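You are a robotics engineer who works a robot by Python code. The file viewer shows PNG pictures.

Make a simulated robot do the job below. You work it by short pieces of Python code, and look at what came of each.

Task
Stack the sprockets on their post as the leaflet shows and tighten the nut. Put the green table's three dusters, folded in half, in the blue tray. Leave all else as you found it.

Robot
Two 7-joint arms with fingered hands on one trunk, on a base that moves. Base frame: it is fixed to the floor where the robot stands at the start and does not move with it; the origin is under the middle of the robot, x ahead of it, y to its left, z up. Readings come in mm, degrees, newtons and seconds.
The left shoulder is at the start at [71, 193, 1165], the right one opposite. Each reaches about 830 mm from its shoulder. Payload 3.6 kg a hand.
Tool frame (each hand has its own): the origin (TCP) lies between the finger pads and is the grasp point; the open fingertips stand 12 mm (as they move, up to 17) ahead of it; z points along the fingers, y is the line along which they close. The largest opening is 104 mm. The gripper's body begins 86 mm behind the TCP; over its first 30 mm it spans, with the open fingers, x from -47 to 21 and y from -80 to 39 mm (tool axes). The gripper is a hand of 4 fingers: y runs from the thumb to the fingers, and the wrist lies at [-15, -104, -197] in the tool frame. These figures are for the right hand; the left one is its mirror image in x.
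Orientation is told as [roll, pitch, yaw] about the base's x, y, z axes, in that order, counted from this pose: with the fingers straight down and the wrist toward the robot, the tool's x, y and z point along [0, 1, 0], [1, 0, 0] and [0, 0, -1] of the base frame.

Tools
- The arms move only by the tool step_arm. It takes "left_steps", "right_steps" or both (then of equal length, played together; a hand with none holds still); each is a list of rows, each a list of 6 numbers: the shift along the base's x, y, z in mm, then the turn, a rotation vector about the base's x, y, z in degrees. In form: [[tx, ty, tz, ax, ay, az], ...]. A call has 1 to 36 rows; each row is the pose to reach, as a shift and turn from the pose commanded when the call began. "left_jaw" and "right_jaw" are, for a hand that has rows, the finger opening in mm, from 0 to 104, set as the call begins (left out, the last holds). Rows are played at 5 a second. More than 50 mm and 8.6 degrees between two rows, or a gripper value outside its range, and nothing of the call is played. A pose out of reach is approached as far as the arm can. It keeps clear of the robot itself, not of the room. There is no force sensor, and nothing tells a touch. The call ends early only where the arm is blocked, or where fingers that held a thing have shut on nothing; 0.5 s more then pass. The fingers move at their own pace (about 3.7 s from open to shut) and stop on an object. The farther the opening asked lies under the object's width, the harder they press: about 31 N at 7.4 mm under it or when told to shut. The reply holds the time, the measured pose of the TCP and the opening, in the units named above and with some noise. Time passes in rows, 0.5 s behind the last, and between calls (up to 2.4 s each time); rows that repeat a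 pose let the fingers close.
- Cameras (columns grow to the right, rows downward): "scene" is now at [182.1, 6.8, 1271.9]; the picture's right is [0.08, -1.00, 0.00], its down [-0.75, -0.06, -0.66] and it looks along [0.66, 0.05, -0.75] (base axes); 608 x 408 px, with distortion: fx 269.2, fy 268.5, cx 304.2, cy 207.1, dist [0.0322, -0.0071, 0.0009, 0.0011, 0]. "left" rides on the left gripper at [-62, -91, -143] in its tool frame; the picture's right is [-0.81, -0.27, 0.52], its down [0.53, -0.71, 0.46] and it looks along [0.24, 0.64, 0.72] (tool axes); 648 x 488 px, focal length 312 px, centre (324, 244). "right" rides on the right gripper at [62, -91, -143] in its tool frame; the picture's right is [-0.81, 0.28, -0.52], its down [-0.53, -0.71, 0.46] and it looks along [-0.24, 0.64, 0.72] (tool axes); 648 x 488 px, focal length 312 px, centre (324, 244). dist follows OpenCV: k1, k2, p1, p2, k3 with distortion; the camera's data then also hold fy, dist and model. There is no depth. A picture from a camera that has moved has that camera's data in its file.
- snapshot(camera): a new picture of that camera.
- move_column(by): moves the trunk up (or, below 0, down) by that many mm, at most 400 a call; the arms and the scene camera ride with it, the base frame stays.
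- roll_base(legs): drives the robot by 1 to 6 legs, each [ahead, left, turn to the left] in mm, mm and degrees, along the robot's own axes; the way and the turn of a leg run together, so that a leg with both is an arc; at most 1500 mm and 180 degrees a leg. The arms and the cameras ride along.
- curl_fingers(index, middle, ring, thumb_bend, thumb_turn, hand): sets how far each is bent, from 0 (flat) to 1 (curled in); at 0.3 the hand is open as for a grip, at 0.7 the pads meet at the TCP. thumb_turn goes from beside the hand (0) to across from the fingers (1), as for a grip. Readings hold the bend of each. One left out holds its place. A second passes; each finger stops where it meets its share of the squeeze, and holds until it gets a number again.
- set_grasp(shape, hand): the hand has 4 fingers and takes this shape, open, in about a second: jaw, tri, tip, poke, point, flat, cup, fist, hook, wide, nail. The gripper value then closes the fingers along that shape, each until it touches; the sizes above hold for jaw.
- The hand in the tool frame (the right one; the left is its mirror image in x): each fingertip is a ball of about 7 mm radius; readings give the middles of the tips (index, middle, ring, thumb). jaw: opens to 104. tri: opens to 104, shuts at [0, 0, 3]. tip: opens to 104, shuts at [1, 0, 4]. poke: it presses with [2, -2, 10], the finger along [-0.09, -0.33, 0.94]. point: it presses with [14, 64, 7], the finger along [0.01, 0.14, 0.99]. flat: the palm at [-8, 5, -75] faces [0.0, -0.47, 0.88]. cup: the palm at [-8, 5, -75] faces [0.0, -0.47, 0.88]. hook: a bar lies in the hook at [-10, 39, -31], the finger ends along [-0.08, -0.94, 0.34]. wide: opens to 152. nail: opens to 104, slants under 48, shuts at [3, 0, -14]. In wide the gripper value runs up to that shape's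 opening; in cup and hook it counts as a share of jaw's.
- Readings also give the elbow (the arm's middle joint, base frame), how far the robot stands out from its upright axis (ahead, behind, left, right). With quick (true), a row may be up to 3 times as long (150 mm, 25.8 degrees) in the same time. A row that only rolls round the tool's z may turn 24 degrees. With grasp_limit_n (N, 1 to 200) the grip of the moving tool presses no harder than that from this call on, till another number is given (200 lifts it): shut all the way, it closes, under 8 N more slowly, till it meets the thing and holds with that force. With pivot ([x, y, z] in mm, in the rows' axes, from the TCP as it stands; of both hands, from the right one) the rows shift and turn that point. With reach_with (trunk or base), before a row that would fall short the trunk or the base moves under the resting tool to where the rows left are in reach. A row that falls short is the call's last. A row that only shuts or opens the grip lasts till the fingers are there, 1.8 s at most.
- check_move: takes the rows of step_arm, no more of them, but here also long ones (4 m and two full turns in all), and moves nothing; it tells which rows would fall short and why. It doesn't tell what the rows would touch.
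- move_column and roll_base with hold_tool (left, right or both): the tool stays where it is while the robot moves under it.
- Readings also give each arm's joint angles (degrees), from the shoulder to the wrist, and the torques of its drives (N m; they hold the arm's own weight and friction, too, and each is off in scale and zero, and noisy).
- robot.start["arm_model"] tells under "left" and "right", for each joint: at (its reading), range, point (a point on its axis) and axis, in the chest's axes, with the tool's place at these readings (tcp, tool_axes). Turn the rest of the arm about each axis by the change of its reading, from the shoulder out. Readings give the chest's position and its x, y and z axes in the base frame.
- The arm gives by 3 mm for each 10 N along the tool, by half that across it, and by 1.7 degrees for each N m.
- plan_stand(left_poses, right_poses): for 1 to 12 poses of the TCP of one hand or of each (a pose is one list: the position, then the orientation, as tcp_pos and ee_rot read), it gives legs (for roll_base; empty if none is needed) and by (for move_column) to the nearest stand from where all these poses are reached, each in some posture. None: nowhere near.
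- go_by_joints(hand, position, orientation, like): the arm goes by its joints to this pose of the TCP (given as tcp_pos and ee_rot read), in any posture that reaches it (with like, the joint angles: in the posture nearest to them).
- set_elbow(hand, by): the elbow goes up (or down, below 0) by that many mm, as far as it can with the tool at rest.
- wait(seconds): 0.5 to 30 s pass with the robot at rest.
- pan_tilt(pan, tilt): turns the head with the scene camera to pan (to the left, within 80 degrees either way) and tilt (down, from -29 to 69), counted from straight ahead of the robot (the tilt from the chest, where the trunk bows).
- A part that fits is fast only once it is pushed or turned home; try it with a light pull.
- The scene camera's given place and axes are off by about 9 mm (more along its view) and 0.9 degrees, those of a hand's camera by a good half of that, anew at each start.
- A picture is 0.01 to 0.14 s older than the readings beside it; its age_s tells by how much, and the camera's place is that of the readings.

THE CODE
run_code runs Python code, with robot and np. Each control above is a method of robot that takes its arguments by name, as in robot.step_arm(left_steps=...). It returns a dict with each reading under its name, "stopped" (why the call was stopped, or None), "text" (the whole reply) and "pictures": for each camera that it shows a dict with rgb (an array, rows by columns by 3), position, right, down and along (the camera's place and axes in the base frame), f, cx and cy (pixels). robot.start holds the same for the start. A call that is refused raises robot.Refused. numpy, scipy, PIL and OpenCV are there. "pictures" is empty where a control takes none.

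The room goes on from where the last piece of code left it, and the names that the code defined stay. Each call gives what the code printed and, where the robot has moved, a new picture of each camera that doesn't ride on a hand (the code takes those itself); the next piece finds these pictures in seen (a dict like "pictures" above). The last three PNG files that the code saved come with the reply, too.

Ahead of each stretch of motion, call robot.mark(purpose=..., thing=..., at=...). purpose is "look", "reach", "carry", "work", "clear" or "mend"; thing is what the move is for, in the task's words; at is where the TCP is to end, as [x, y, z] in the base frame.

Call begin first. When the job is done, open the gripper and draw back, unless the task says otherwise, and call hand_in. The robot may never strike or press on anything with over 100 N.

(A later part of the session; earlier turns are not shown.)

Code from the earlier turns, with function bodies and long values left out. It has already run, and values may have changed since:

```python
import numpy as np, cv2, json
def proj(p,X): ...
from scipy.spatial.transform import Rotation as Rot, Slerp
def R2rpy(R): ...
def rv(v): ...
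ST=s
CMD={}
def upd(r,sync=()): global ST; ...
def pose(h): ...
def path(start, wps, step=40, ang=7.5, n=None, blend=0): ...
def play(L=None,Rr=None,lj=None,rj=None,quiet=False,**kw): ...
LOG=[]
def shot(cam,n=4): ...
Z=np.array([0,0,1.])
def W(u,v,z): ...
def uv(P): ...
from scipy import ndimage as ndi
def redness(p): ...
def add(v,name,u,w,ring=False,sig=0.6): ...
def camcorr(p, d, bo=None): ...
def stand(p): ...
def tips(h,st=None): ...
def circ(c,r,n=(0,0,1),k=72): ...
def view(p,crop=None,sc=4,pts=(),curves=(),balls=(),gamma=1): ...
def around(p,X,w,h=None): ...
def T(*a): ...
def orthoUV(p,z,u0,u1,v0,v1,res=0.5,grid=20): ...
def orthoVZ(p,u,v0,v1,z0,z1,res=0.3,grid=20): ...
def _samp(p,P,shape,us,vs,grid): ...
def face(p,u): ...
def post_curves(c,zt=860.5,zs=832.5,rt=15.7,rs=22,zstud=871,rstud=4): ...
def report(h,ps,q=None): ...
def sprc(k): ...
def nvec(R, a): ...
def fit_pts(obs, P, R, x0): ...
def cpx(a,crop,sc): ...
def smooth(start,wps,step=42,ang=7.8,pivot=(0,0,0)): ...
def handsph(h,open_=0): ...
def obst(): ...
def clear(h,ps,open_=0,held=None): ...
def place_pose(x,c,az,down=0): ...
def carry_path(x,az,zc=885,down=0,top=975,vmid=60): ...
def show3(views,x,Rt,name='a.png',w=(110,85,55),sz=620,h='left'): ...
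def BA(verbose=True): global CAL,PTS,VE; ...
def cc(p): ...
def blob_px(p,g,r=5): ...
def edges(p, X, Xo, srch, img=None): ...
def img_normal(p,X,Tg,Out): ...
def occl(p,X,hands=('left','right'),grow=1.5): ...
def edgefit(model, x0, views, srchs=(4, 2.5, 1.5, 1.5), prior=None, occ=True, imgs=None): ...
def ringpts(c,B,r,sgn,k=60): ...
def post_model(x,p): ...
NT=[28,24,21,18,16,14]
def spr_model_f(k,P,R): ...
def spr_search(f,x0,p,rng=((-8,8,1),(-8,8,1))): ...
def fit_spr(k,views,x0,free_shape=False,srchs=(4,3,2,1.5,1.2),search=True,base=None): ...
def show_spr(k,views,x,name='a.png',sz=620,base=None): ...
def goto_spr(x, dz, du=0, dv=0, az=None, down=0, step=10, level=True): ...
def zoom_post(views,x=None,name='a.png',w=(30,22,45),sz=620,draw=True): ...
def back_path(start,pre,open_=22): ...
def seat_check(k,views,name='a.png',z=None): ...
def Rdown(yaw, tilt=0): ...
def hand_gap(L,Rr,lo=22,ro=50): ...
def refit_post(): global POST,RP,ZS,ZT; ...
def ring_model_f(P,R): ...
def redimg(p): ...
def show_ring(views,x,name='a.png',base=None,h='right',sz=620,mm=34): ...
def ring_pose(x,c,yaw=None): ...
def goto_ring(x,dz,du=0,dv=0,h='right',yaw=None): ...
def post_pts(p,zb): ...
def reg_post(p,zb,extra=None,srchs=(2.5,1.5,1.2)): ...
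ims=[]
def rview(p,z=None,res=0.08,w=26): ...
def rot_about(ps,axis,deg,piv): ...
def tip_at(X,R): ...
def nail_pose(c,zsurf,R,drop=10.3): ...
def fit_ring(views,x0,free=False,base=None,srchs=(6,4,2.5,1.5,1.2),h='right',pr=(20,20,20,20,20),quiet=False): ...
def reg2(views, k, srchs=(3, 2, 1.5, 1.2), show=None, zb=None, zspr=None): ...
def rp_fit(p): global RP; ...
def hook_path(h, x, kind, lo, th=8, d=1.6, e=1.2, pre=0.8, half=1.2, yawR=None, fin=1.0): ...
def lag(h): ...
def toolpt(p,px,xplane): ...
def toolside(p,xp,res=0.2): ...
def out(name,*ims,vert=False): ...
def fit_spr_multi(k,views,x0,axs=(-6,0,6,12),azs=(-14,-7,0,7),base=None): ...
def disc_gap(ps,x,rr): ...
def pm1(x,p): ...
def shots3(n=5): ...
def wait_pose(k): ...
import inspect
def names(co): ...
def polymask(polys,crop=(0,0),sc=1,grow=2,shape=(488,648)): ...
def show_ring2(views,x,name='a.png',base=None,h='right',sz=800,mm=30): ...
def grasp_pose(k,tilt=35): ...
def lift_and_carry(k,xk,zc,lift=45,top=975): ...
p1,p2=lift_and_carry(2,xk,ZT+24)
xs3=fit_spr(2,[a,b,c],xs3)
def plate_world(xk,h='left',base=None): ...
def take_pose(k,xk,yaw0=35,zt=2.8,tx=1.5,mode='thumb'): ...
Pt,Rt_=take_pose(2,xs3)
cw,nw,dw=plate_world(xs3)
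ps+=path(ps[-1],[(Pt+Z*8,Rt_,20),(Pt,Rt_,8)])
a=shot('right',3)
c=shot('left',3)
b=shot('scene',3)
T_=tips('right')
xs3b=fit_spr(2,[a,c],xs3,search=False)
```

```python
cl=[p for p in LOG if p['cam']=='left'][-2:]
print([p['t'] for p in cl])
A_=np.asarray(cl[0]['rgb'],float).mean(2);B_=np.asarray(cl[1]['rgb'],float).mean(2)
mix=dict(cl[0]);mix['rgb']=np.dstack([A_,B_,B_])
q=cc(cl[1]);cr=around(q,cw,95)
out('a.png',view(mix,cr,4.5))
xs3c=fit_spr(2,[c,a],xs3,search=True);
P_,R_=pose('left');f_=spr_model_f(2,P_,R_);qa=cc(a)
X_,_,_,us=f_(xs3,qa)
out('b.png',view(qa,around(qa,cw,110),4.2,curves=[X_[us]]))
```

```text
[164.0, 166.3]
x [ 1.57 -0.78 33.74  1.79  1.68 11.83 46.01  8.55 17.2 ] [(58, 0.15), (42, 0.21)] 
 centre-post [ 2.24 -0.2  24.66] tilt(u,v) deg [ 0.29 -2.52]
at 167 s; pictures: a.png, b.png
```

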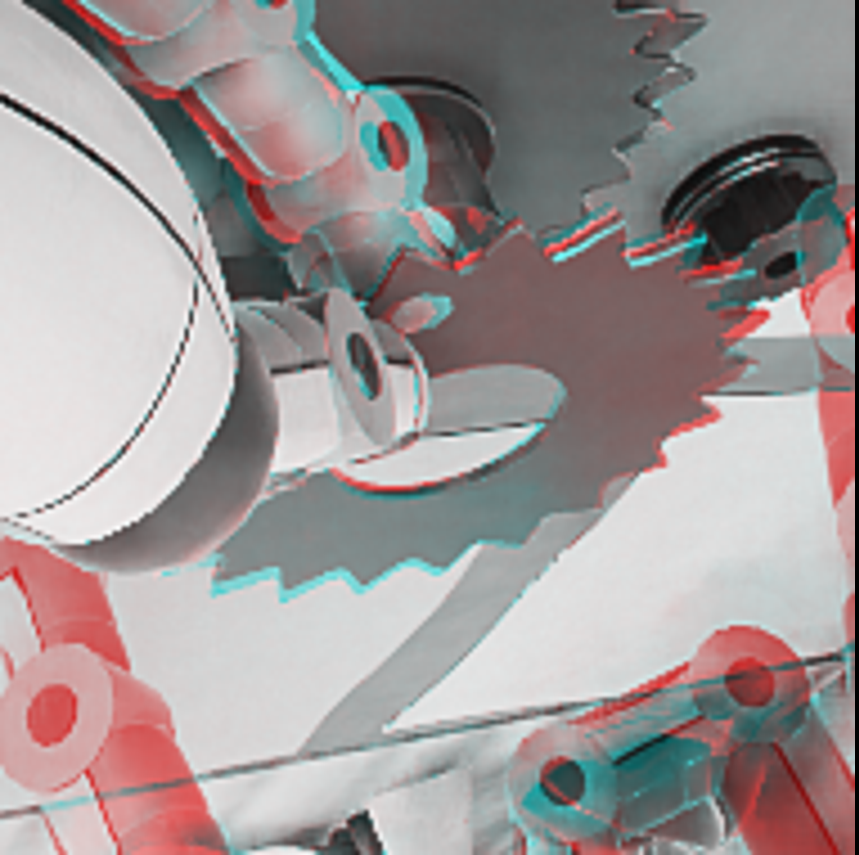

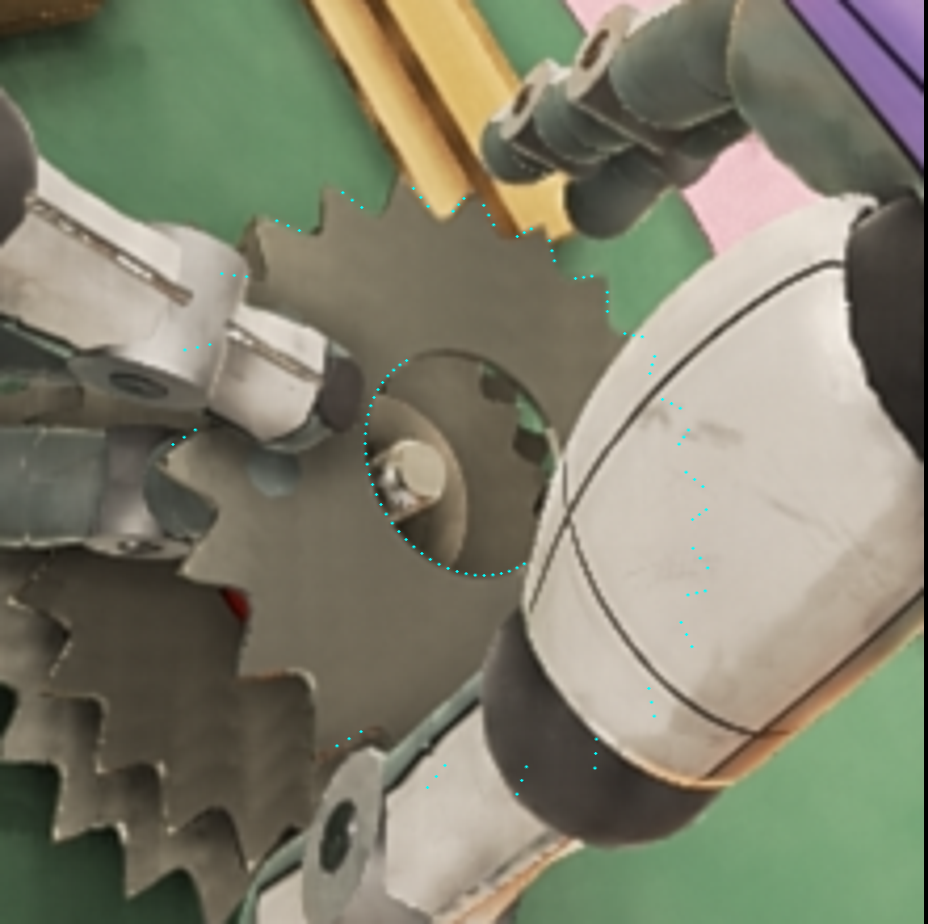

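```python
print(np.array(ST['left_fingertips']))
out('a.png',view(qa,(150,150,550,488),2.5))
```

```text
[[ -8.7   4.5   2.9]
 [  8.8   4.2   3.4]
 [ 25.2  -4.8 -65.5]
 [ -1.1  -5.7   2.2]]
at 167 s; pictures: a.png
```

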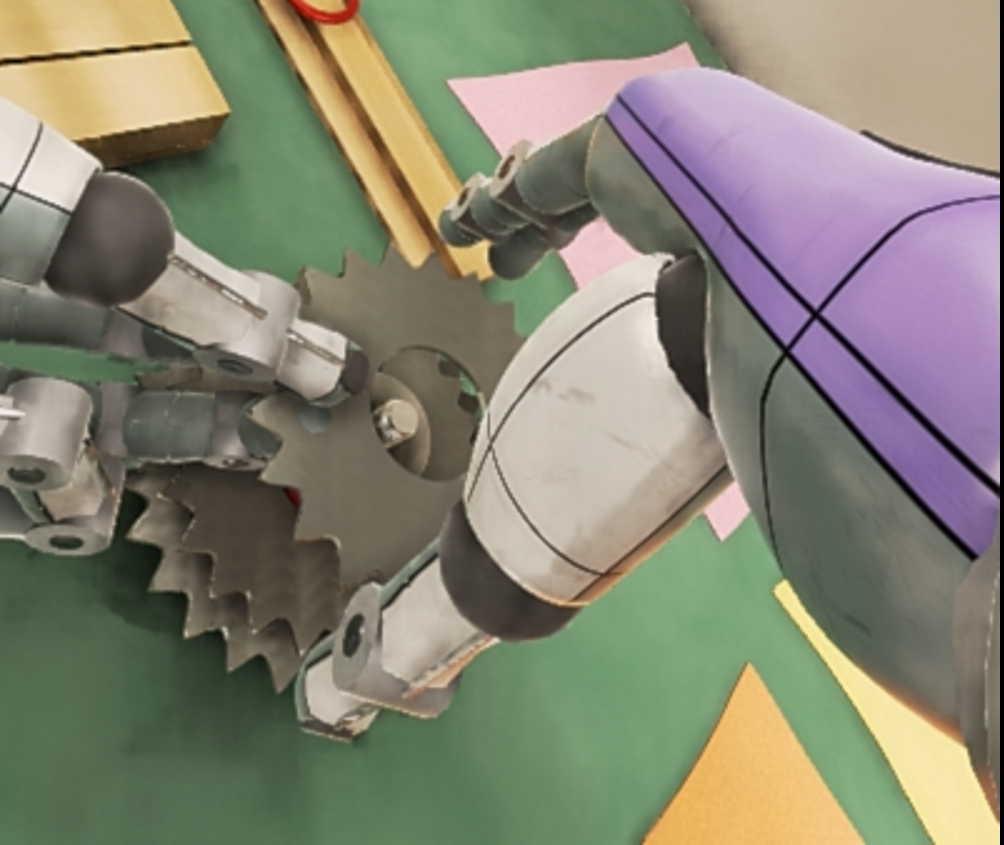

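```python
_occl0=occl
def occl(p,X,hands=('left','right'),grow=1.5):
    if p.get('mask') is None: return _occl0(p,X,hands,grow)
    q=proj(p,X);m=ndi.map_coordinates(p['mask'].astype(float),[q[:,1],q[:,0]],order=0)>.5
    hs=tuple(h for h in hands if h!=p['cam'])
    return m|(_occl0(p,X,hs,grow) if hs else False)
MASKO=polymask([[(296,660),(335,625),(360,585),(385,580),(440,535),(462,495),(490,400),(520,335),(580,280),(660,250),(700,250),(1000,500),(1000,844),(350,745),(296,725)],[(438,215),(470,175),(520,140),(620,85),(700,65),(1000,170),(1000,500),(660,255),(600,215),(520,280),(490,270),(488,245),(450,248)]],(150,150),2.5,3)
a=shot('right',4);c=shot('left',4);a['mask']=MASKO
xs3c=fit_spr(2,[c,a],xs3c*[1,1,1,1,1,1,1,1,0]+[0,0,0,0,0,0,0,0,16.19],search=False,srchs=(3,2,1.5,1.2));show_spr(2,[a,c],xs3c,sz=800)
cw,nw,dw=plate_world(xs3c);T_=tips('right');print('tip heights',((T_-cw)@nw).round(1),'radial',np.linalg.norm(np.cross(T_-cw,nw),axis=1).round(1))
Pt2,Rt2=take_pose(2,xs3c);print(uv(Pt2-Pt),np.degrees(Rot.from_matrix(Rt2@Rt_.T).as_rotvec()))
```

```text
x [ 1.09  2.13 37.14  6.55  1.6  14.1  46.    8.55 16.19] [(31, 0.41), (32, 0.39)] 
 centre-post [ 3.96  2.77 21.76] tilt(u,v) deg [-2.72 -6.19]
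tip heights [ 0.1 -2.  61.2  8.3] radial [56.7 56.7 25.7 62.2]
tooth az 1.0 yaw 33.2
[ 1.5  4.4 -2.6] [ 5.4 -1.6 -0.7]
at 169 s; pictures: a.png
```

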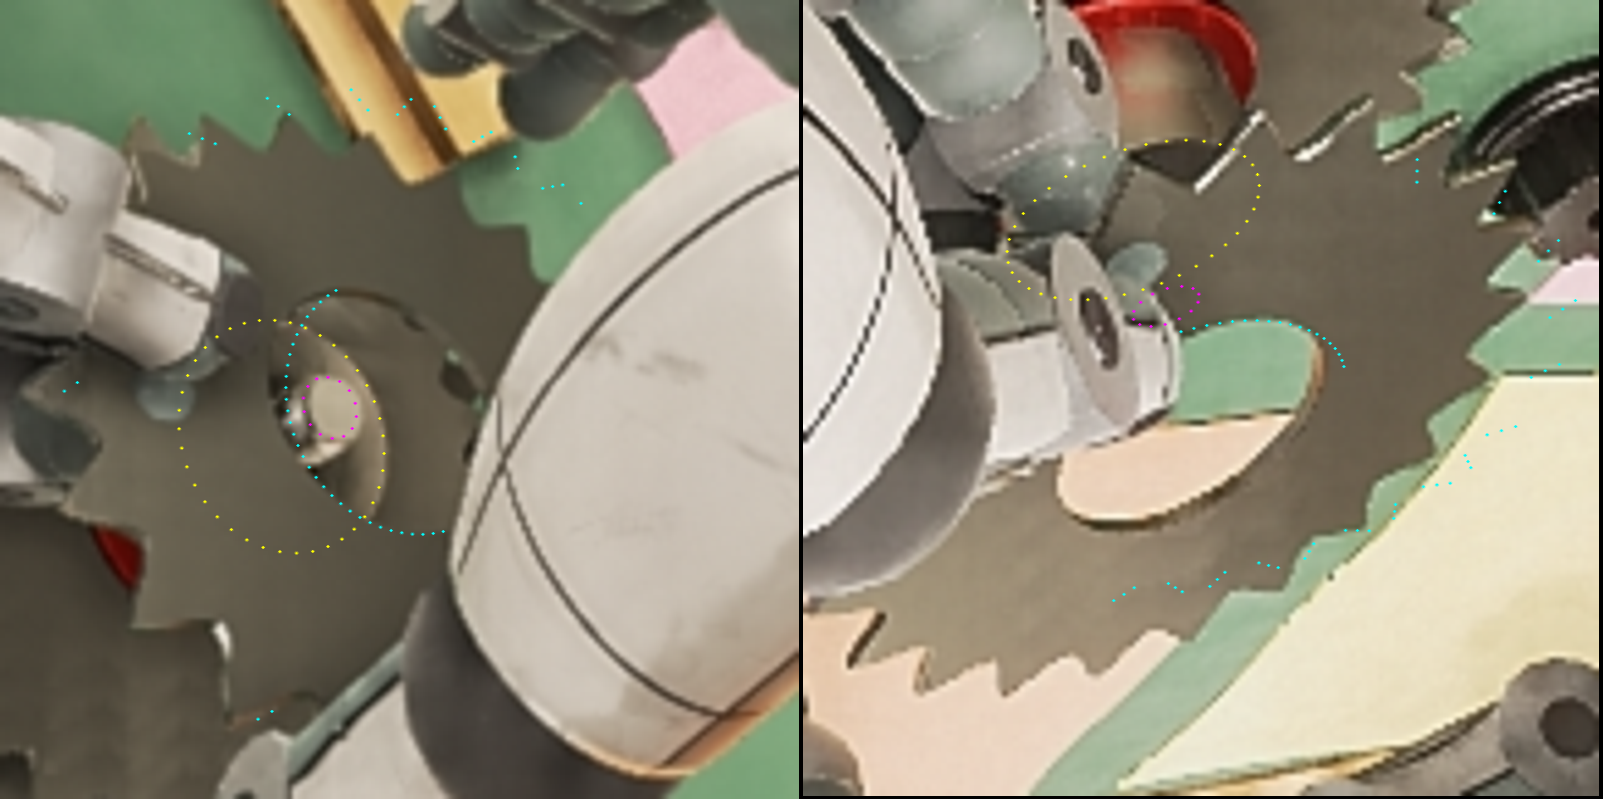

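```python
r=robot.snapshot(camera='left');print(r['text'][:900])
a2=shot('right',1);c2=shot('left',1);b2=shot('scene',1);a2['mask']=MASKO
def wide_fit(k,views,x0,rolls=np.arange(-30,31,6),pitches=(-8,0,8),base=None):
    P,R=base or pose('left');f=spr_model_f(k,P,R);f.N=NT[k];vs=[cc(p) for p in views]
    Gs=[np.minimum(np.sqrt(sum(ndi.gaussian_gradient_magnitude(np.asarray(p['rgb'],float)[...,c],1.3)**2 for c in range(3))),14) for p in views]
    from scipy.optimize import minimize
    oks=[~occl(p,f(x0,p)[0]) for p in vs]
    def sc(y):
        x=np.r_[y,x0[6:]];s=0
        for p,G,ok in zip(vs,Gs,oks):
            q=proj(p,f(x,p)[0][ok]);s+=ndi.map_coordinates(G,[q[:,1],q[:,0]],order=1).mean()
        return -s
    rng=np.random.default_rng(0);C=[]
    for i in range(6000):
        y=x0[:6]+rng.normal(size=6)*[3,1.5,2,6,12,0];y[5]=rng.uniform(0,360/NT[k]);C.append((sc(y),y))
    C.sort(key=lambda t:t[0]);O=[minimize(sc,y,method='Powell',options=dict(maxfev=500)) for _,y in C[:14]];O.sort(key=lambda o:o.fun)
    for o in O[:4]: print(round(o.fun,2),o.x.round(1))
    return np.r_[O[0].x,x0[6:]]
xw=wide_fit(2,[a2,c2],xs3)
xw=fit_spr(2,[c2,a2],xw,search=False,srchs=(2,1.5,1.2));show_spr(2,[a2,c2,b2],xw,sz=640)
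out('b.png',view(cc(c),cr,4.5),view(cc(c2),cr,4.5))
```

```text
taken
-22.15 [  3.4  -0.5  33.6   5.9 -13.1  14.2]
-22.15 [  3.4  -0.4  33.6   5.8 -13.1  14.2]
-22.14 [  3.4  -0.4  33.7   5.8 -13.2  14.2]
-22.08 [  3.3  -0.2  33.8   5.8 -12.7  14.1]
x [  2.41  -1.57  33.46   3.7  -15.11  14.66  46.     8.56  16.19] [(68, 0.13), (40, 0.21)] 
 centre-post [ 2.73 -0.95 25.46] tilt(u,v) deg [-13.93   6.29]
at 171 s; pictures: a.png, b.png
```

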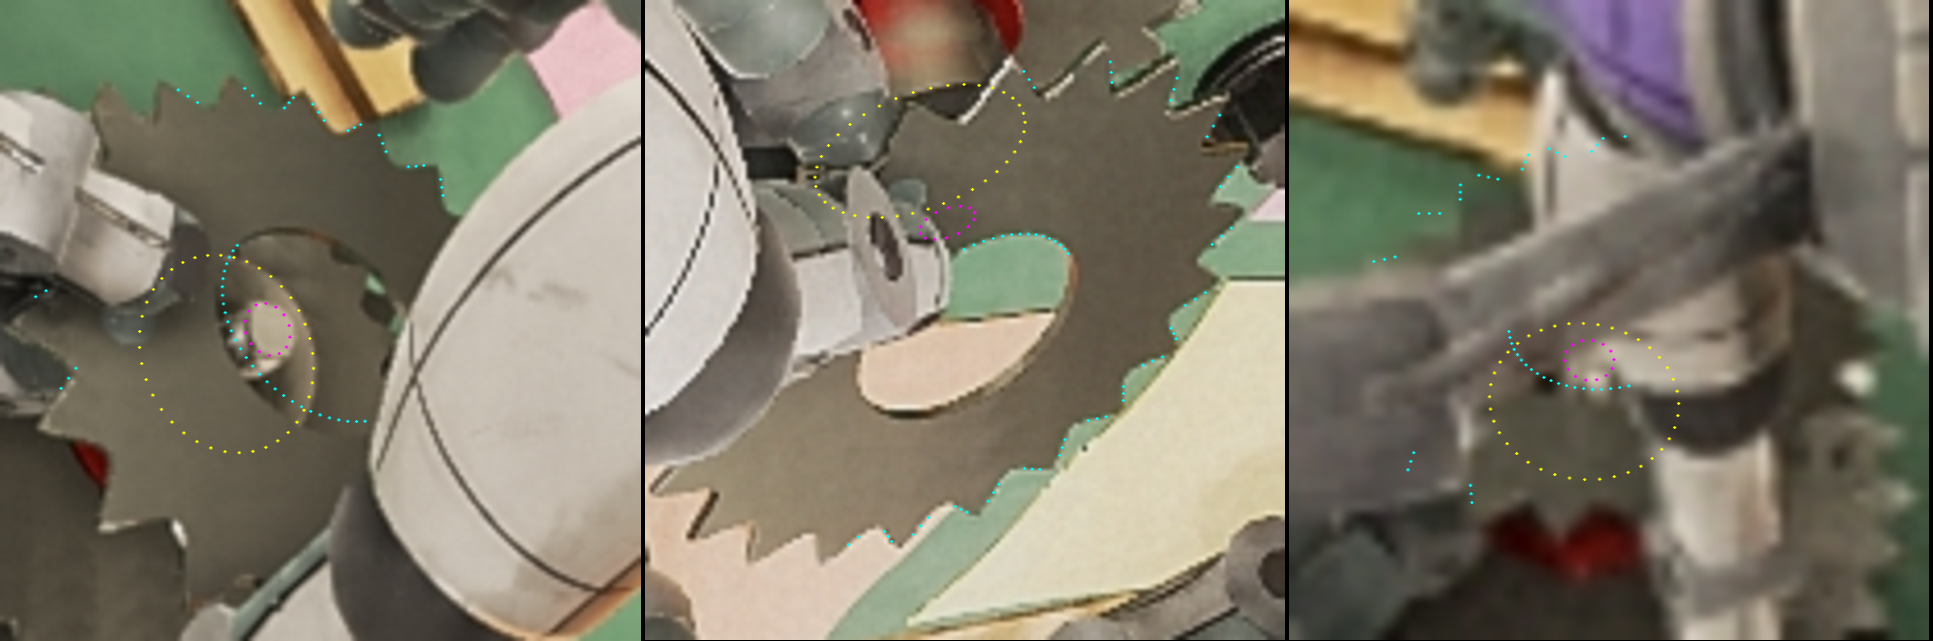

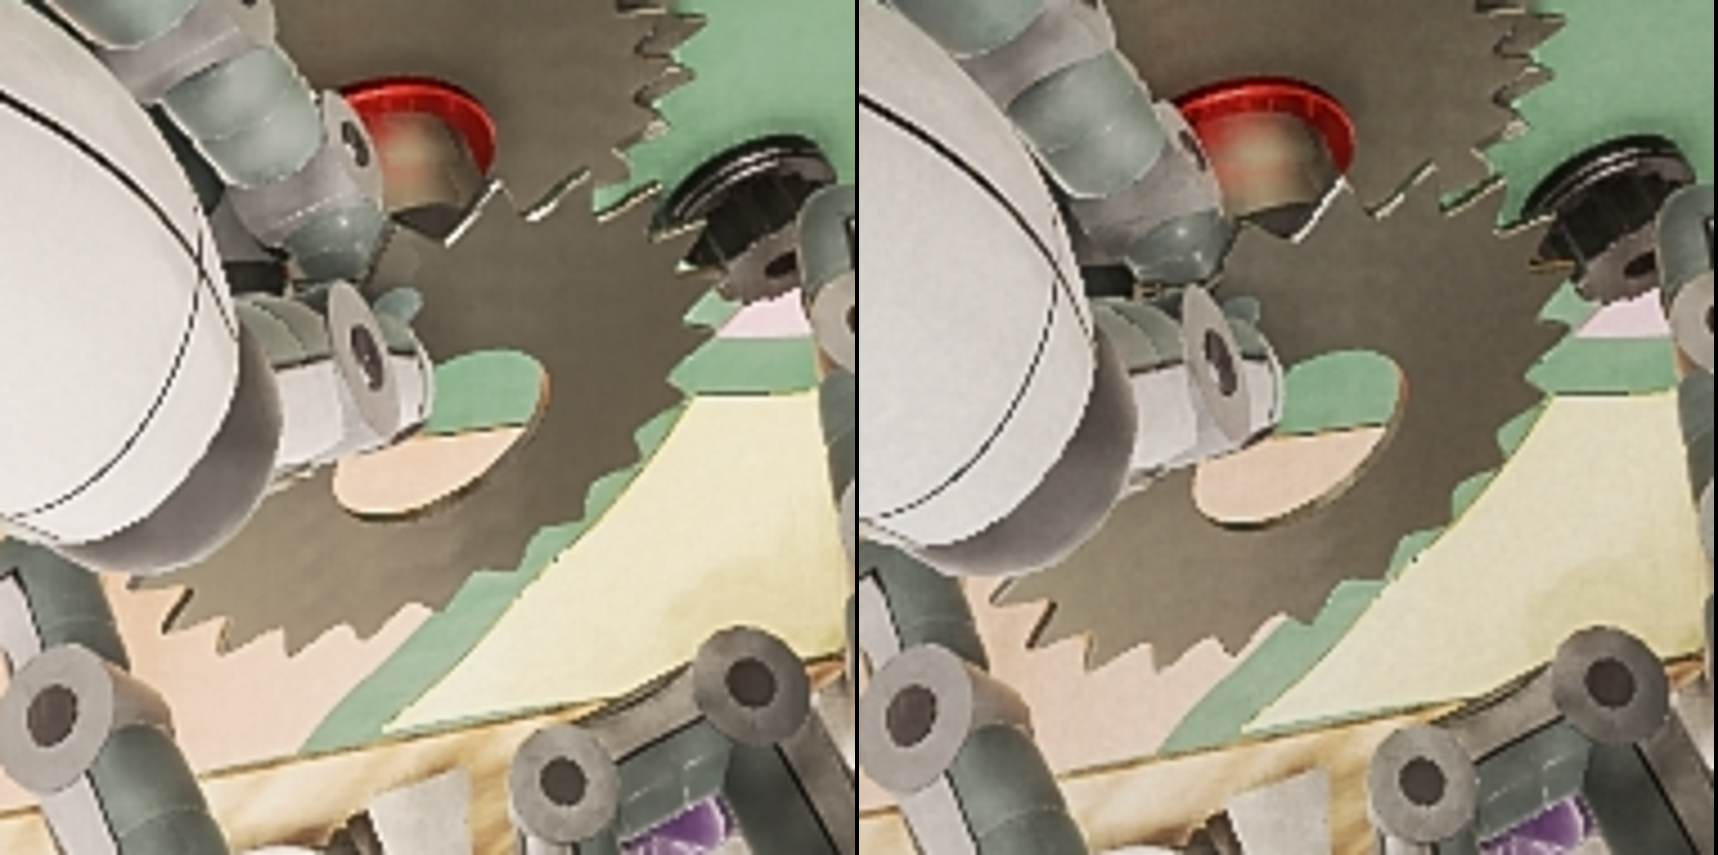

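```python
def relevel(xk,x_ref,base_ref):
    # left pose that puts the plate (now xk in the tool) where x_ref lay at base_ref
    P,R=base_ref;Rb=R@rv([x_ref[3],0,x_ref[4]])@rv([0,x_ref[5],0]);c=P+R@x_ref[:3]
    k_=np.round((xk[5]-x_ref[5])/PT)*PT
    R1=Rb@(rv([xk[3],0,xk[4]])@rv([0,xk[5]-k_,0])).T;P1=c-R1@xk[:3]
    Pm,Rm=pose('left');Pc,Rc=CMD['left'];return P1+(Pc-Pm),Rc@Rm.T@R1
PT=360/21
base0=pose('left');xe=xw.copy();xe[4]-=1.0
tg=relevel(xe,xs3,base0);ps=smooth(CMD['left'],[tg],pivot=xe[:3],ang=6)
report('left',ps);hand_gap(ps,[CMD['right']],0,104)
robot.mark(purpose='mend',thing='sprocket 3',at=tg[0].round(1).tolist())
play(L=ps);print(np.array(ST['left_fingertips']))
a2=shot('right',1);c2=shot('left',1);a2['mask']=MASKO
xw2=fit_spr(2,[c2,a2],xe,search=False,srchs=(3,2,1.5,1.2));show_spr(2,[a2,c2],xw2,sz=800)
cw,nw,dw=plate_world(xw2);T_=tips('right');print('tip heights',((T_-cw)@nw).round(1),'radial',np.linalg.norm(np.cross(T_-cw,nw),axis=1).round(1))
Pt2,Rt2=take_pose(2,xw2);print(uv(Pt2-Pt),np.degrees(Rot.from_matrix(Rt2@Rt_.T).as_rotvec()))
```

```text
n 3 worst 0.0 margin 6 q [  61.   52.  -72.  138.    9.  -55. -149.] maxdq 5.0 elb [ 515. -351.  988.] min elb z 988.0
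hand gap 20
t 172.6 stopped None base [899.9, -566.1, 96.8] chest [895.0, -510.1, 1174.4]
left [834.6, -144.0, 885.9] [-82.5, 75.0, 143.0] w 0.0 q [60.9, 51.8, -72.3, 138.1, 8.2, -55.3, -149.0] elb [461.0, -420.0, 988.0]
[[ -7.1   5.7   3.6]
 [  8.8   1.5   2.5]
 [ 25.2  -4.8 -65.5]
 [ -1.1  -5.7   2.2]]
x [  2.46  -1.99  33.13   3.65 -12.83  12.98  45.98   8.56  16.82] [(56, 0.13), (50, 0.21)] 
 centre-post [ 1.74 -1.98 24.86] tilt(u,v) deg [ 0.64 -2.56]
tip heights [-3.2 -3.8 59.6  3.5] radial [58.5 59.8 24.4 59.7]
tooth az 15.5 yaw 36.0
[-0.6 -0.1  0.6] [2.2 2.2 1.9]
at 173 s; pictures: scene, a.png
```

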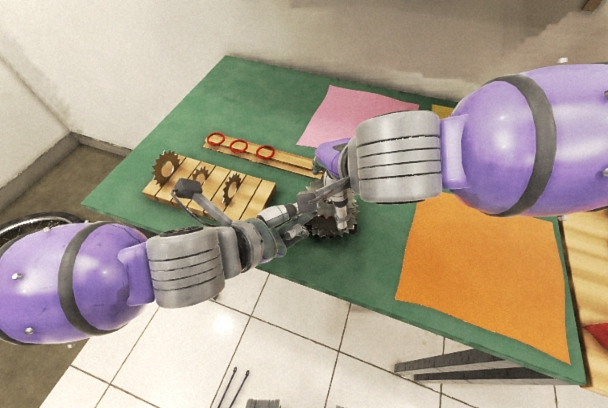

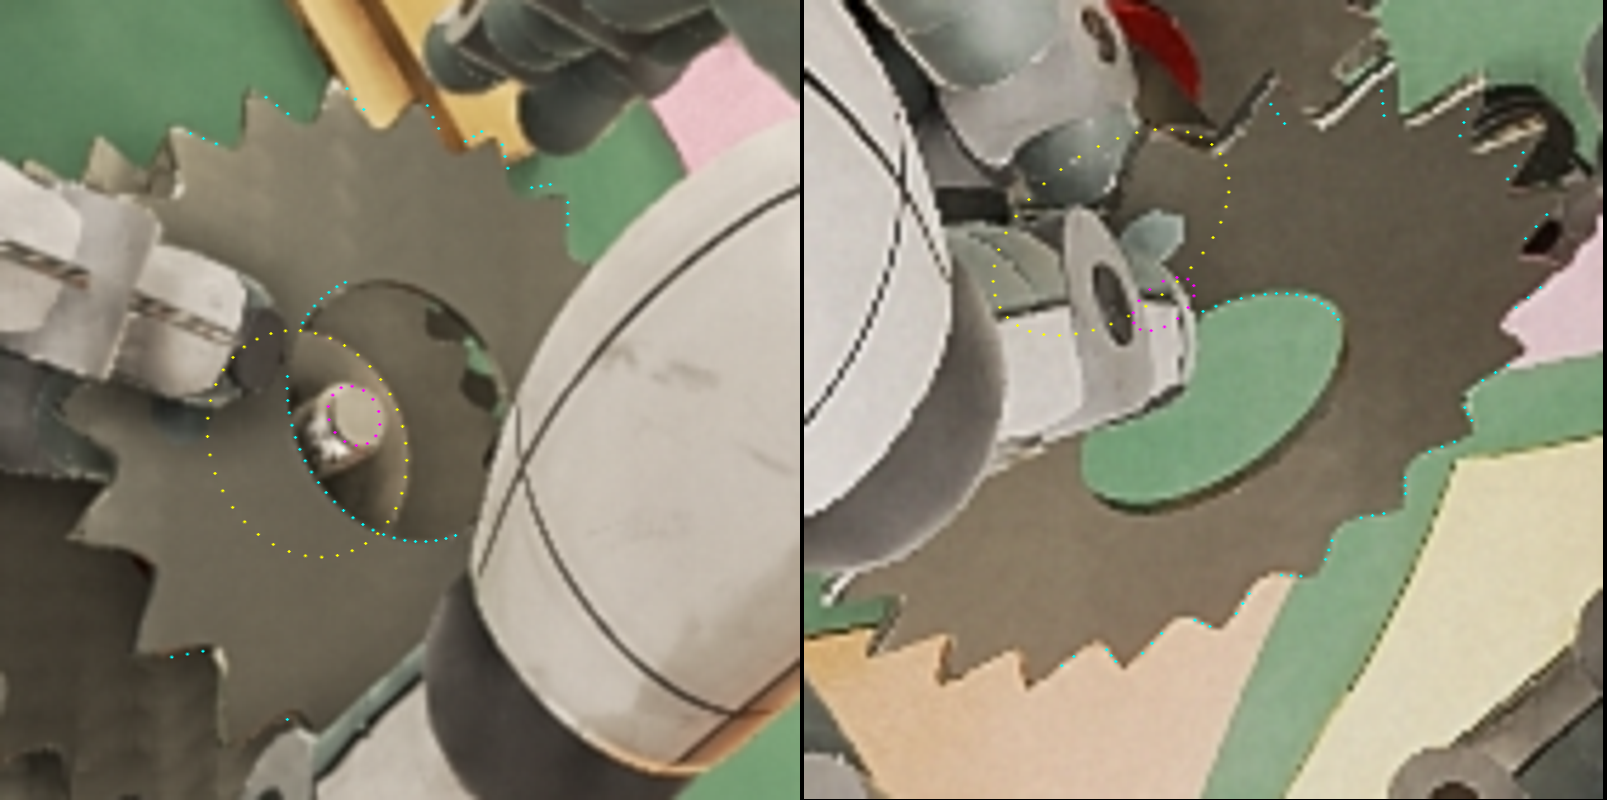

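```python
a2=shot('right',1);c2=shot('left',1);a2['mask']=MASKO
xw3=fit_spr(2,[c2,a2],np.r_[xw2[:8],16.19],search=False,srchs=(4,3,2,1.5,1.2))
Pt2,Rt2=take_pose(2,xw3);dP=uv(Pt2-Pt);dR=np.degrees(Rot.from_matrix(Rt2@Rt_.T).as_rotvec());print(dP,dR)
if np.linalg.norm(dP)<4 and np.linalg.norm(dR)<7:
    Pm,Rm=pose('right');Pc,Rc_=CMD['right'];tg=(Pt2+(Pc-Pm),Rc_@Rm.T@Rt2)
    robot.mark(purpose='reach',thing='sprocket 3',at=tg[0].round(1).tolist())
    play(Rr=[tg,tg],rj=60,grasp_limit_n=16)
    print(np.array(ST['right_fingertips']));lag('right');lag('left')
    a2=shot('right',2);c2=shot('left',2);a2['mask']=MASKO
    xw3=fit_spr(2,[c2,a2],xw3,search=False,srchs=(3,2,1.5,1.2))
    cw,nw,dw=plate_world(xw3);T_=tips('right');print('tip heights',((T_-cw)@nw).round(1),'radial',np.linalg.norm(np.cross(T_-cw,nw),axis=1).round(1))
show_spr(2,[a2,c2],xw3,sz=800)
```

```text
x [  3.98  -4.58  31.07   2.72 -10.11  10.85  45.98   8.56  16.19] [(30, 0.25), (37, 0.41)] 
 centre-post [ 2.29 -4.84 27.04] tilt(u,v) deg [ 3.37 -3.43]
tooth az 13.2 yaw 38.2
[ 0.1 -3.   2.7] [3.5 4.7 4.2]
at 175 s; pictures: a.png
```

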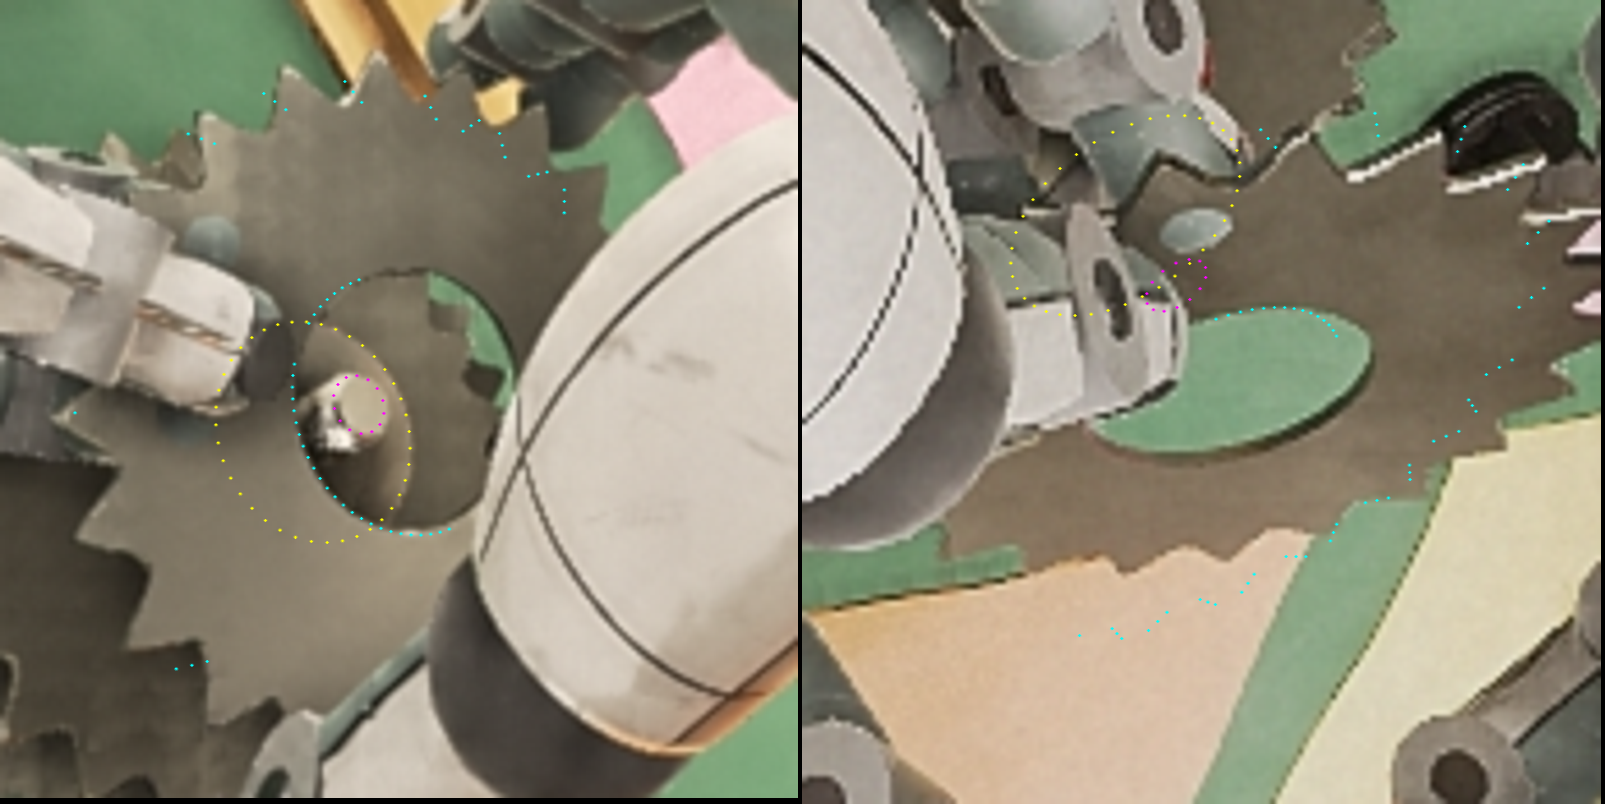

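```python
ser=[]
for i in range(8):
    r=upd(robot.wait(seconds=0.5),sync=False) if 'sync' in inspect.signature(upd).parameters else upd(robot.wait(seconds=0.5))
    c_=shot('left',1);a_=shot('right',1);a_['mask']=MASKO;ser.append((a_,c_))
    print(ST['time'],ST['left_bend'],np.array(ST['left_fingertips'])[[0,1,3]].tolist())
q=cc(ser[0][1]);cr=around(q,cw,95)
ims=[view(cc(s_[1]),cr,2.4) for s_ in ser]
out('a.png',out(None,*ims[:4]),out(None,*ims[4:]),vert=True)
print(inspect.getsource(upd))
```

```text
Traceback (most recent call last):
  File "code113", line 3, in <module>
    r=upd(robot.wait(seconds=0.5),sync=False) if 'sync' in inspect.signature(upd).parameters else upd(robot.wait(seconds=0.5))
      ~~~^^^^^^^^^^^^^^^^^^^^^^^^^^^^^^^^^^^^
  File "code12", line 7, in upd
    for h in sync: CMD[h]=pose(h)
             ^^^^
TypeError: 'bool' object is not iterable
at 177 s; pictures: scene
```

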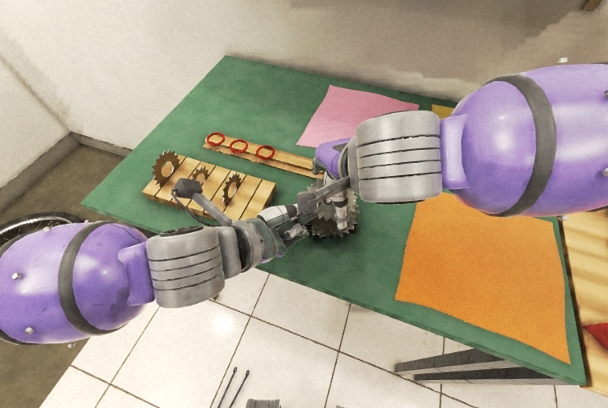

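```python
print(ST['time'],ST['left_bend'],np.array(ST['left_fingertips'])[[0,1,3]].tolist())
ser=[]
for i in range(8):
    r=upd(robot.wait(seconds=0.5))
    c_=shot('left',1);a_=shot('right',1);a_['mask']=MASKO;ser.append((a_,c_))
    print(ST['time'],ST['left_bend'],np.array(ST['left_fingertips'])[[0,1,3]].tolist())
q=cc(ser[0][1]);cr=around(q,cw,95)
ims=[view(cc(s_[1]),cr,2.4) for s_ in ser]
out('a.png',out(None,*ims[:4]),out(None,*ims[4:]),vert=True)
```

```text
177.3 [0.71, 0.71, 1.0, 0.7, 1.0] [[-2.5, 5.6, 3.3], [9.0, 4.2, 4.2], [2.1, -6.2, 2.0]]
179.9 [0.71, 0.71, 1.0, 0.7, 1.0] [[-2.5, 5.6, 3.3], [9.1, 2.8, 2.1], [-0.1, -5.9, 1.7]]
180.6 [0.71, 0.71, 1.0, 0.7, 1.0] [[-10.3, 4.7, 3.3], [9.2, 3.1, 4.5], [1.3, -5.9, 2.4]]
181.2 [0.7, 0.71, 1.0, 0.7, 1.0] [[-8.6, 6.6, 3.0], [9.2, 3.1, 4.5], [1.3, -5.9, 2.4]]
181.9 [0.7, 0.71, 1.0, 0.7, 1.0] [[-10.8, 6.6, 3.4], [9.3, 3.6, 4.5], [-0.4, -6.4, 2.1]]
182.6 [0.7, 0.71, 1.0, 0.7, 1.0] [[-11.8, 4.9, 3.0], [9.3, 3.6, 4.5], [-0.4, -6.4, 2.1]]
183.3 [0.7, 0.72, 1.0, 0.7, 1.0] [[-7.2, 6.0, 3.0], [9.0, 0.6, 3.0], [-3.8, -5.8, 1.7]]
184.0 [0.7, 0.72, 1.0, 0.7, 1.0] [[-9.9, 5.3, 2.9], [10.1, 2.5, 3.0], [-3.8, -5.8, 1.7]]
184.6 [0.7, 0.72, 1.0, 0.7, 1.0] [[-8.8, 6.9, 4.0], [8.6, 0.8, 2.8], [-3.2, -6.5, 2.9]]
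at 185 s; pictures: scene, a.png
```

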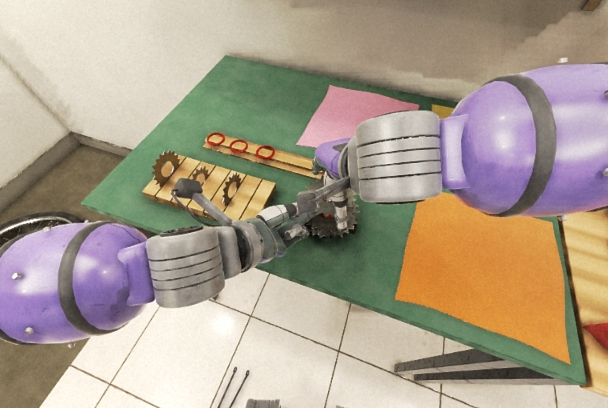

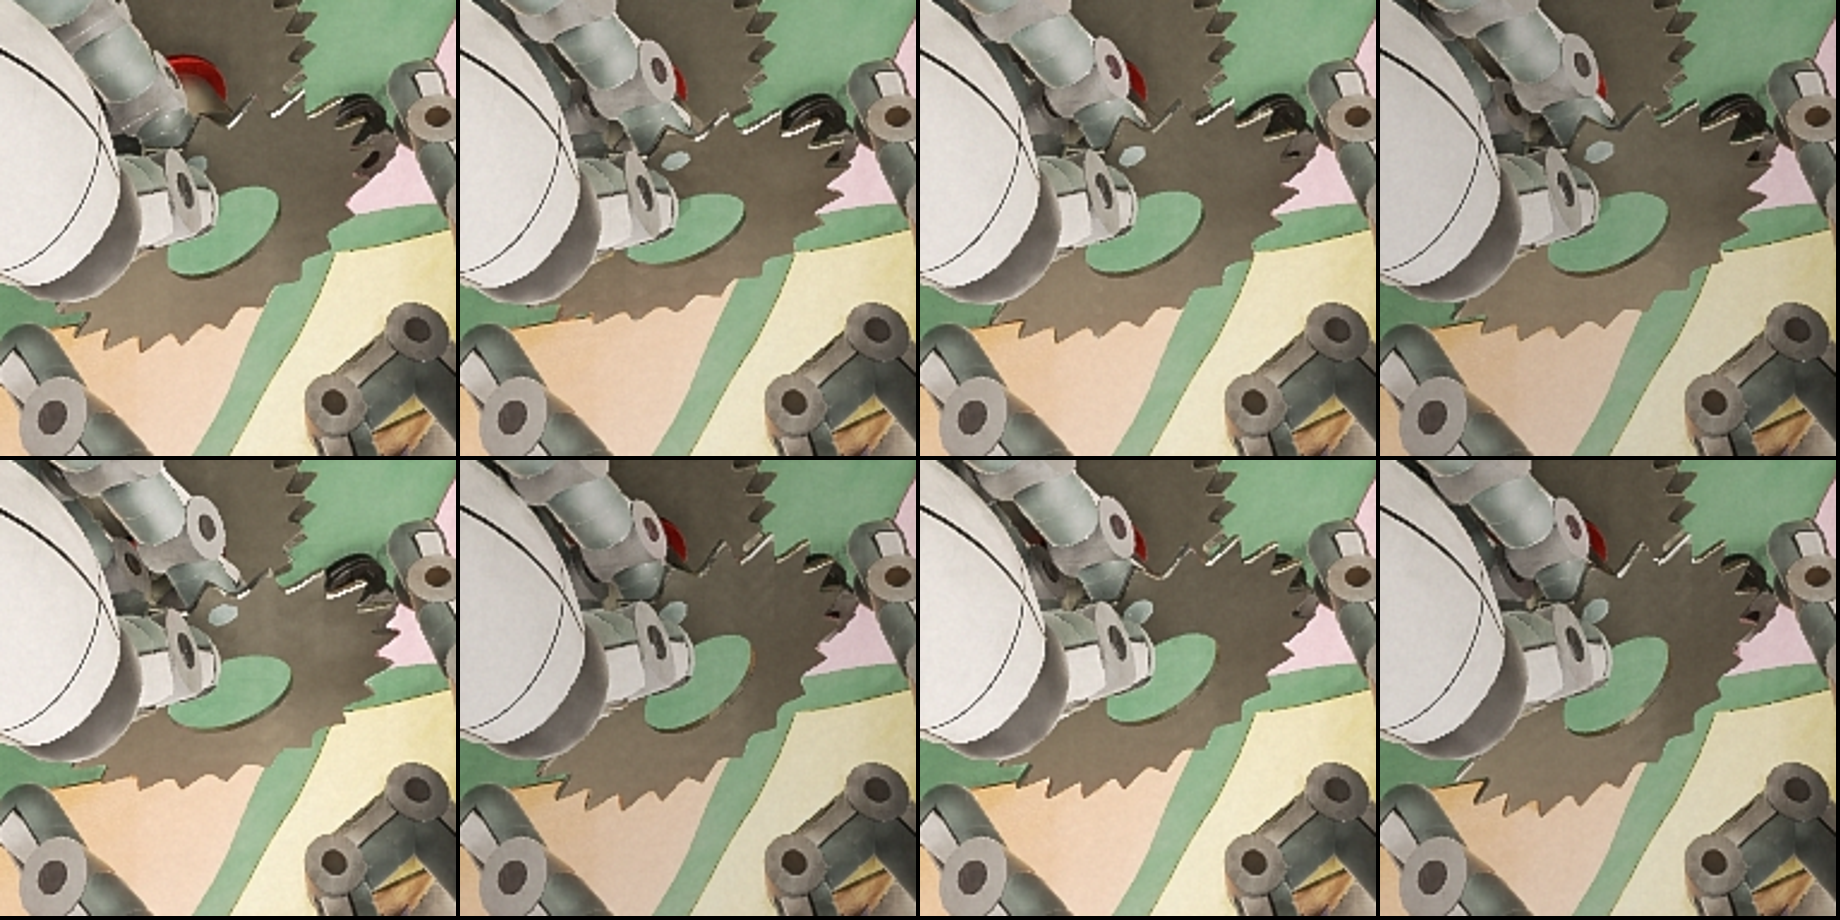

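```python
robot.mark(purpose='mend',thing='sprocket 3',at=CMD['left'][0].round(1).tolist())
play(L=[CMD['left']],grasp_limit_n=14,quiet=True)
print(ST['time'],ST['left_bend'],np.array(ST['left_fingertips'])[[0,1,3]].tolist())
ser=[]
for i in range(4):
    r=upd(robot.wait(seconds=0.5))
    c_=shot('left',1);a_=shot('right',1);a_['mask']=MASKO;ser.append((a_,c_))
    print(ST['time'],ST['left_bend'],np.array(ST['left_fingertips'])[[0,1,3]].tolist())
ims=[view(cc(s_[1]),cr,2.4) for s_ in ser];cr2=around(cc(a_),cw,95)
out('a.png',out(None,*ims),out(None,*[view(cc(s_[0]),cr2,2.4) for s_ in ser]),vert=True)
```

```text
185.5 [0.71, 0.71, 1.0, 0.7, 1.0] [[-9.0, 5.1, 3.4], [8.9, 2.8, 3.3], [-0.8, -6.7, 2.8]]
186.0 [0.71, 0.71, 1.0, 0.7, 1.0] [[-7.5, 5.2, 3.0], [7.4, 3.0, 3.2], [0.9, -8.4, 3.5]]
186.7 [0.71, 0.71, 1.0, 0.7, 1.0] [[-7.5, 5.2, 3.0], [7.5, 2.8, 3.9], [0.9, -8.4, 3.5]]
187.4 [0.71, 0.71, 1.0, 0.7, 1.0] [[-7.5, 5.2, 3.0], [7.5, 2.8, 3.9], [0.9, -8.4, 3.5]]
188.1 [0.71, 0.71, 1.0, 0.7, 1.0] [[-7.5, 5.2, 3.0], [7.5, 2.8, 3.9], [0.9, -8.4, 3.5]]
at 188 s; pictures: scene, a.png
```

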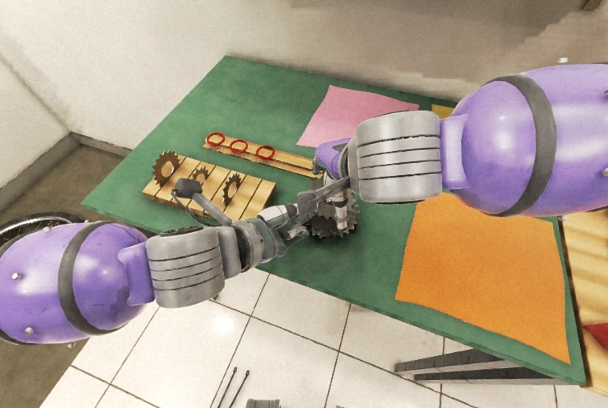

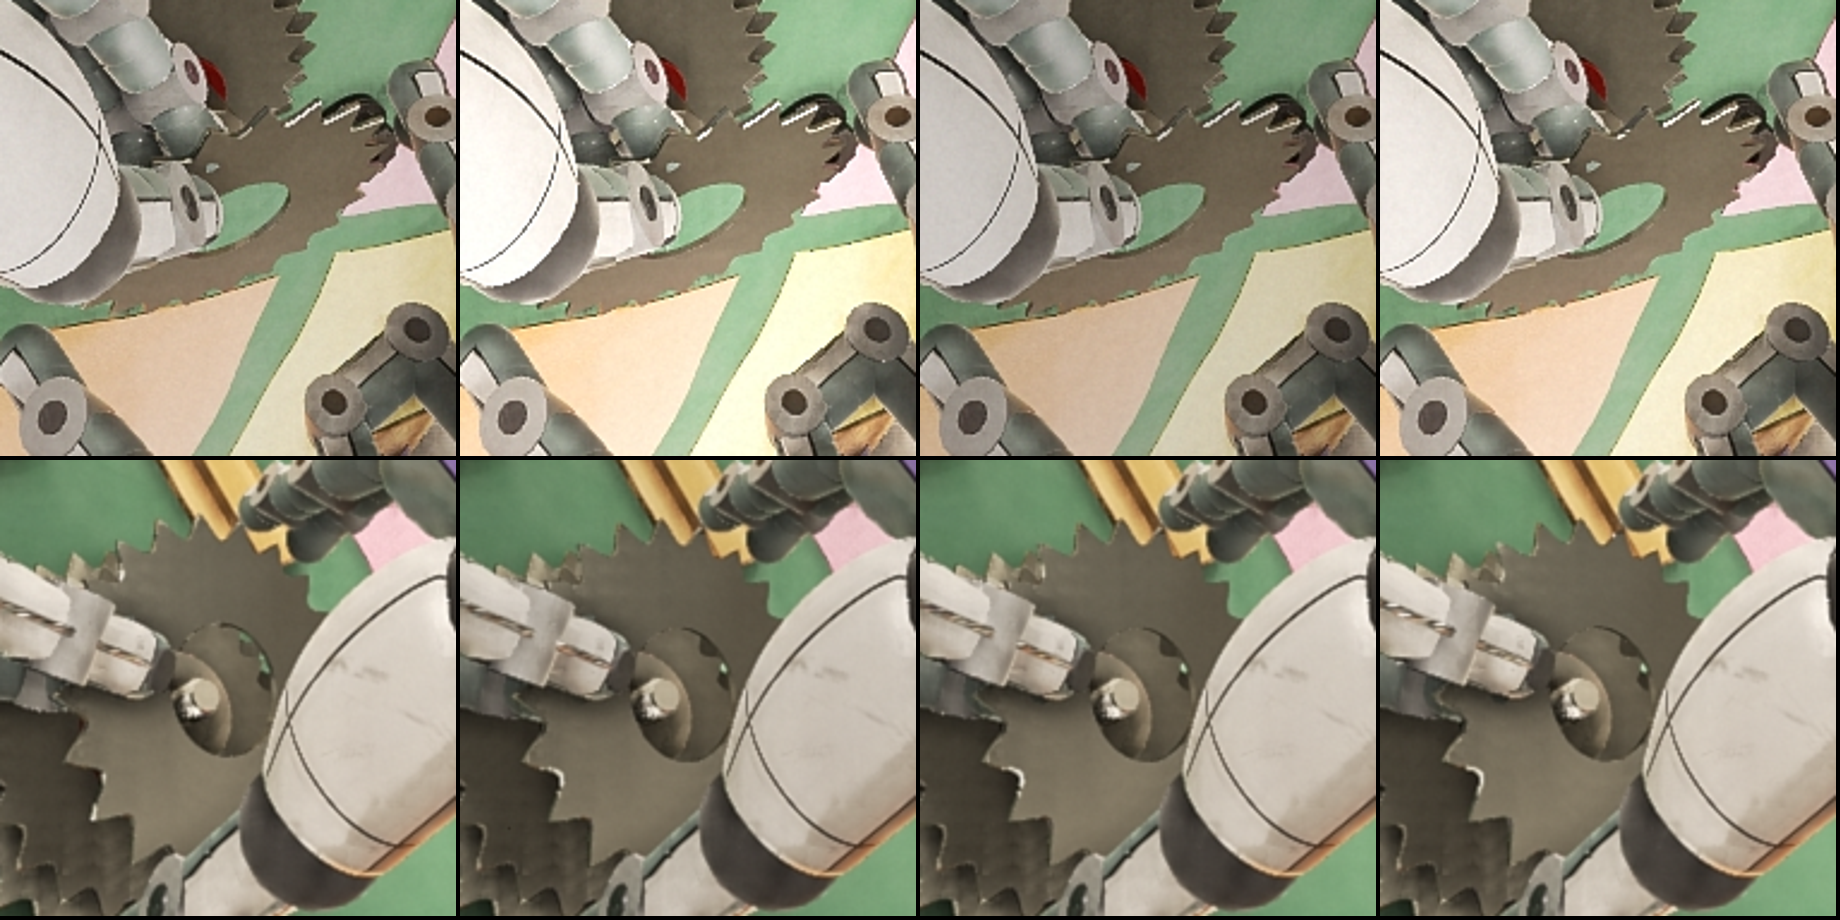

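```python
x0=np.r_[1,3,33,-8,-8,13,46,8.54,16.19]
xw=wide_fit(2,[ser[-1][0],ser[-1][1]],x0)
for s_ in ser[::-1]: xw_=fit_spr(2,[s_[1],s_[0]],xw,search=False,srchs=(2,1.5,1.2))
xw=fit_spr(2,[ser[-1][1],ser[-1][0]],xw,search=False,srchs=(2,1.5,1.2));show_spr(2,list(ser[-1]),xw,sz=800)
tg=relevel(xw,xs3,base0);ps=smooth(CMD['left'],[tg],pivot=xw[:3],ang=6);print(R2rpy(tg[1]),uv(tg[1][:,2]))
report('left',ps);hand_gap(ps,[CMD['right']],0,104);clear('left',ps,0)
```

```text
-23.97 [ 3.6  2.2 33.9 -1.7 -4.4 13.4]
-23.97 [ 3.7  2.3 34.  -1.5 -4.2 13.3]
-23.95 [ 3.5  2.3 34.1 -1.9 -4.8 13.5]
-23.92 [ 3.6  2.2 33.8 -1.9 -5.4 13. ]
x [ 3.59  1.14 33.16 -2.65 -4.39 12.5  45.99  8.54 16.19] [(45, 0.3), (55, 0.35)] 
 centre-post [ 1.82 -1.68 21.75] tilt(u,v) deg [11.01 -2.42]
x [ 3.44  1.19 33.18 -2.61 -4.59 12.69 46.    8.54 16.19] [(43, 0.26), (53, 0.24)] 
 centre-post [ 1.71 -1.57 21.74] tilt(u,v) deg [10.83 -2.34]
x [ 3.48  1.09 33.15 -2.7  -4.55 12.65 46.    8.54 16.19] [(43, 0.25), (51, 0.22)] 
 centre-post [ 1.73 -1.64 21.83] tilt(u,v) deg [10.91 -2.29]
x [ 2.82  0.5  32.96 -1.93 -5.17 12.48 46.    8.54 16.2 ] [(43, 0.6), (56, 0.23)] 
 centre-post [ 1.25 -1.48 22.58] tilt(u,v) deg [ 9.97 -2.55]
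x [ 3.59  1.14 33.16 -2.65 -4.39 12.5  45.99  8.54 16.19] [(45, 0.3), (55, 0.35)] 
 centre-post [ 1.82 -1.68 21.75] tilt(u,v) deg [11.01 -2.42]
[-143.2   84.8   79.8] [0.6 0.8 0.1]
n 3 worst 0.0 margin 7 q [  60.   56.  -71.  133.   17.  -36. -147.] maxdq 6.0 elb [ 501. -367. 1004.] min elb z 994.0
hand gap 21
clear hand-rack 39 hand-table 40 hand-post 15 | disc-rack 999 disc-post 999
at 188 s; pictures: a.png
```

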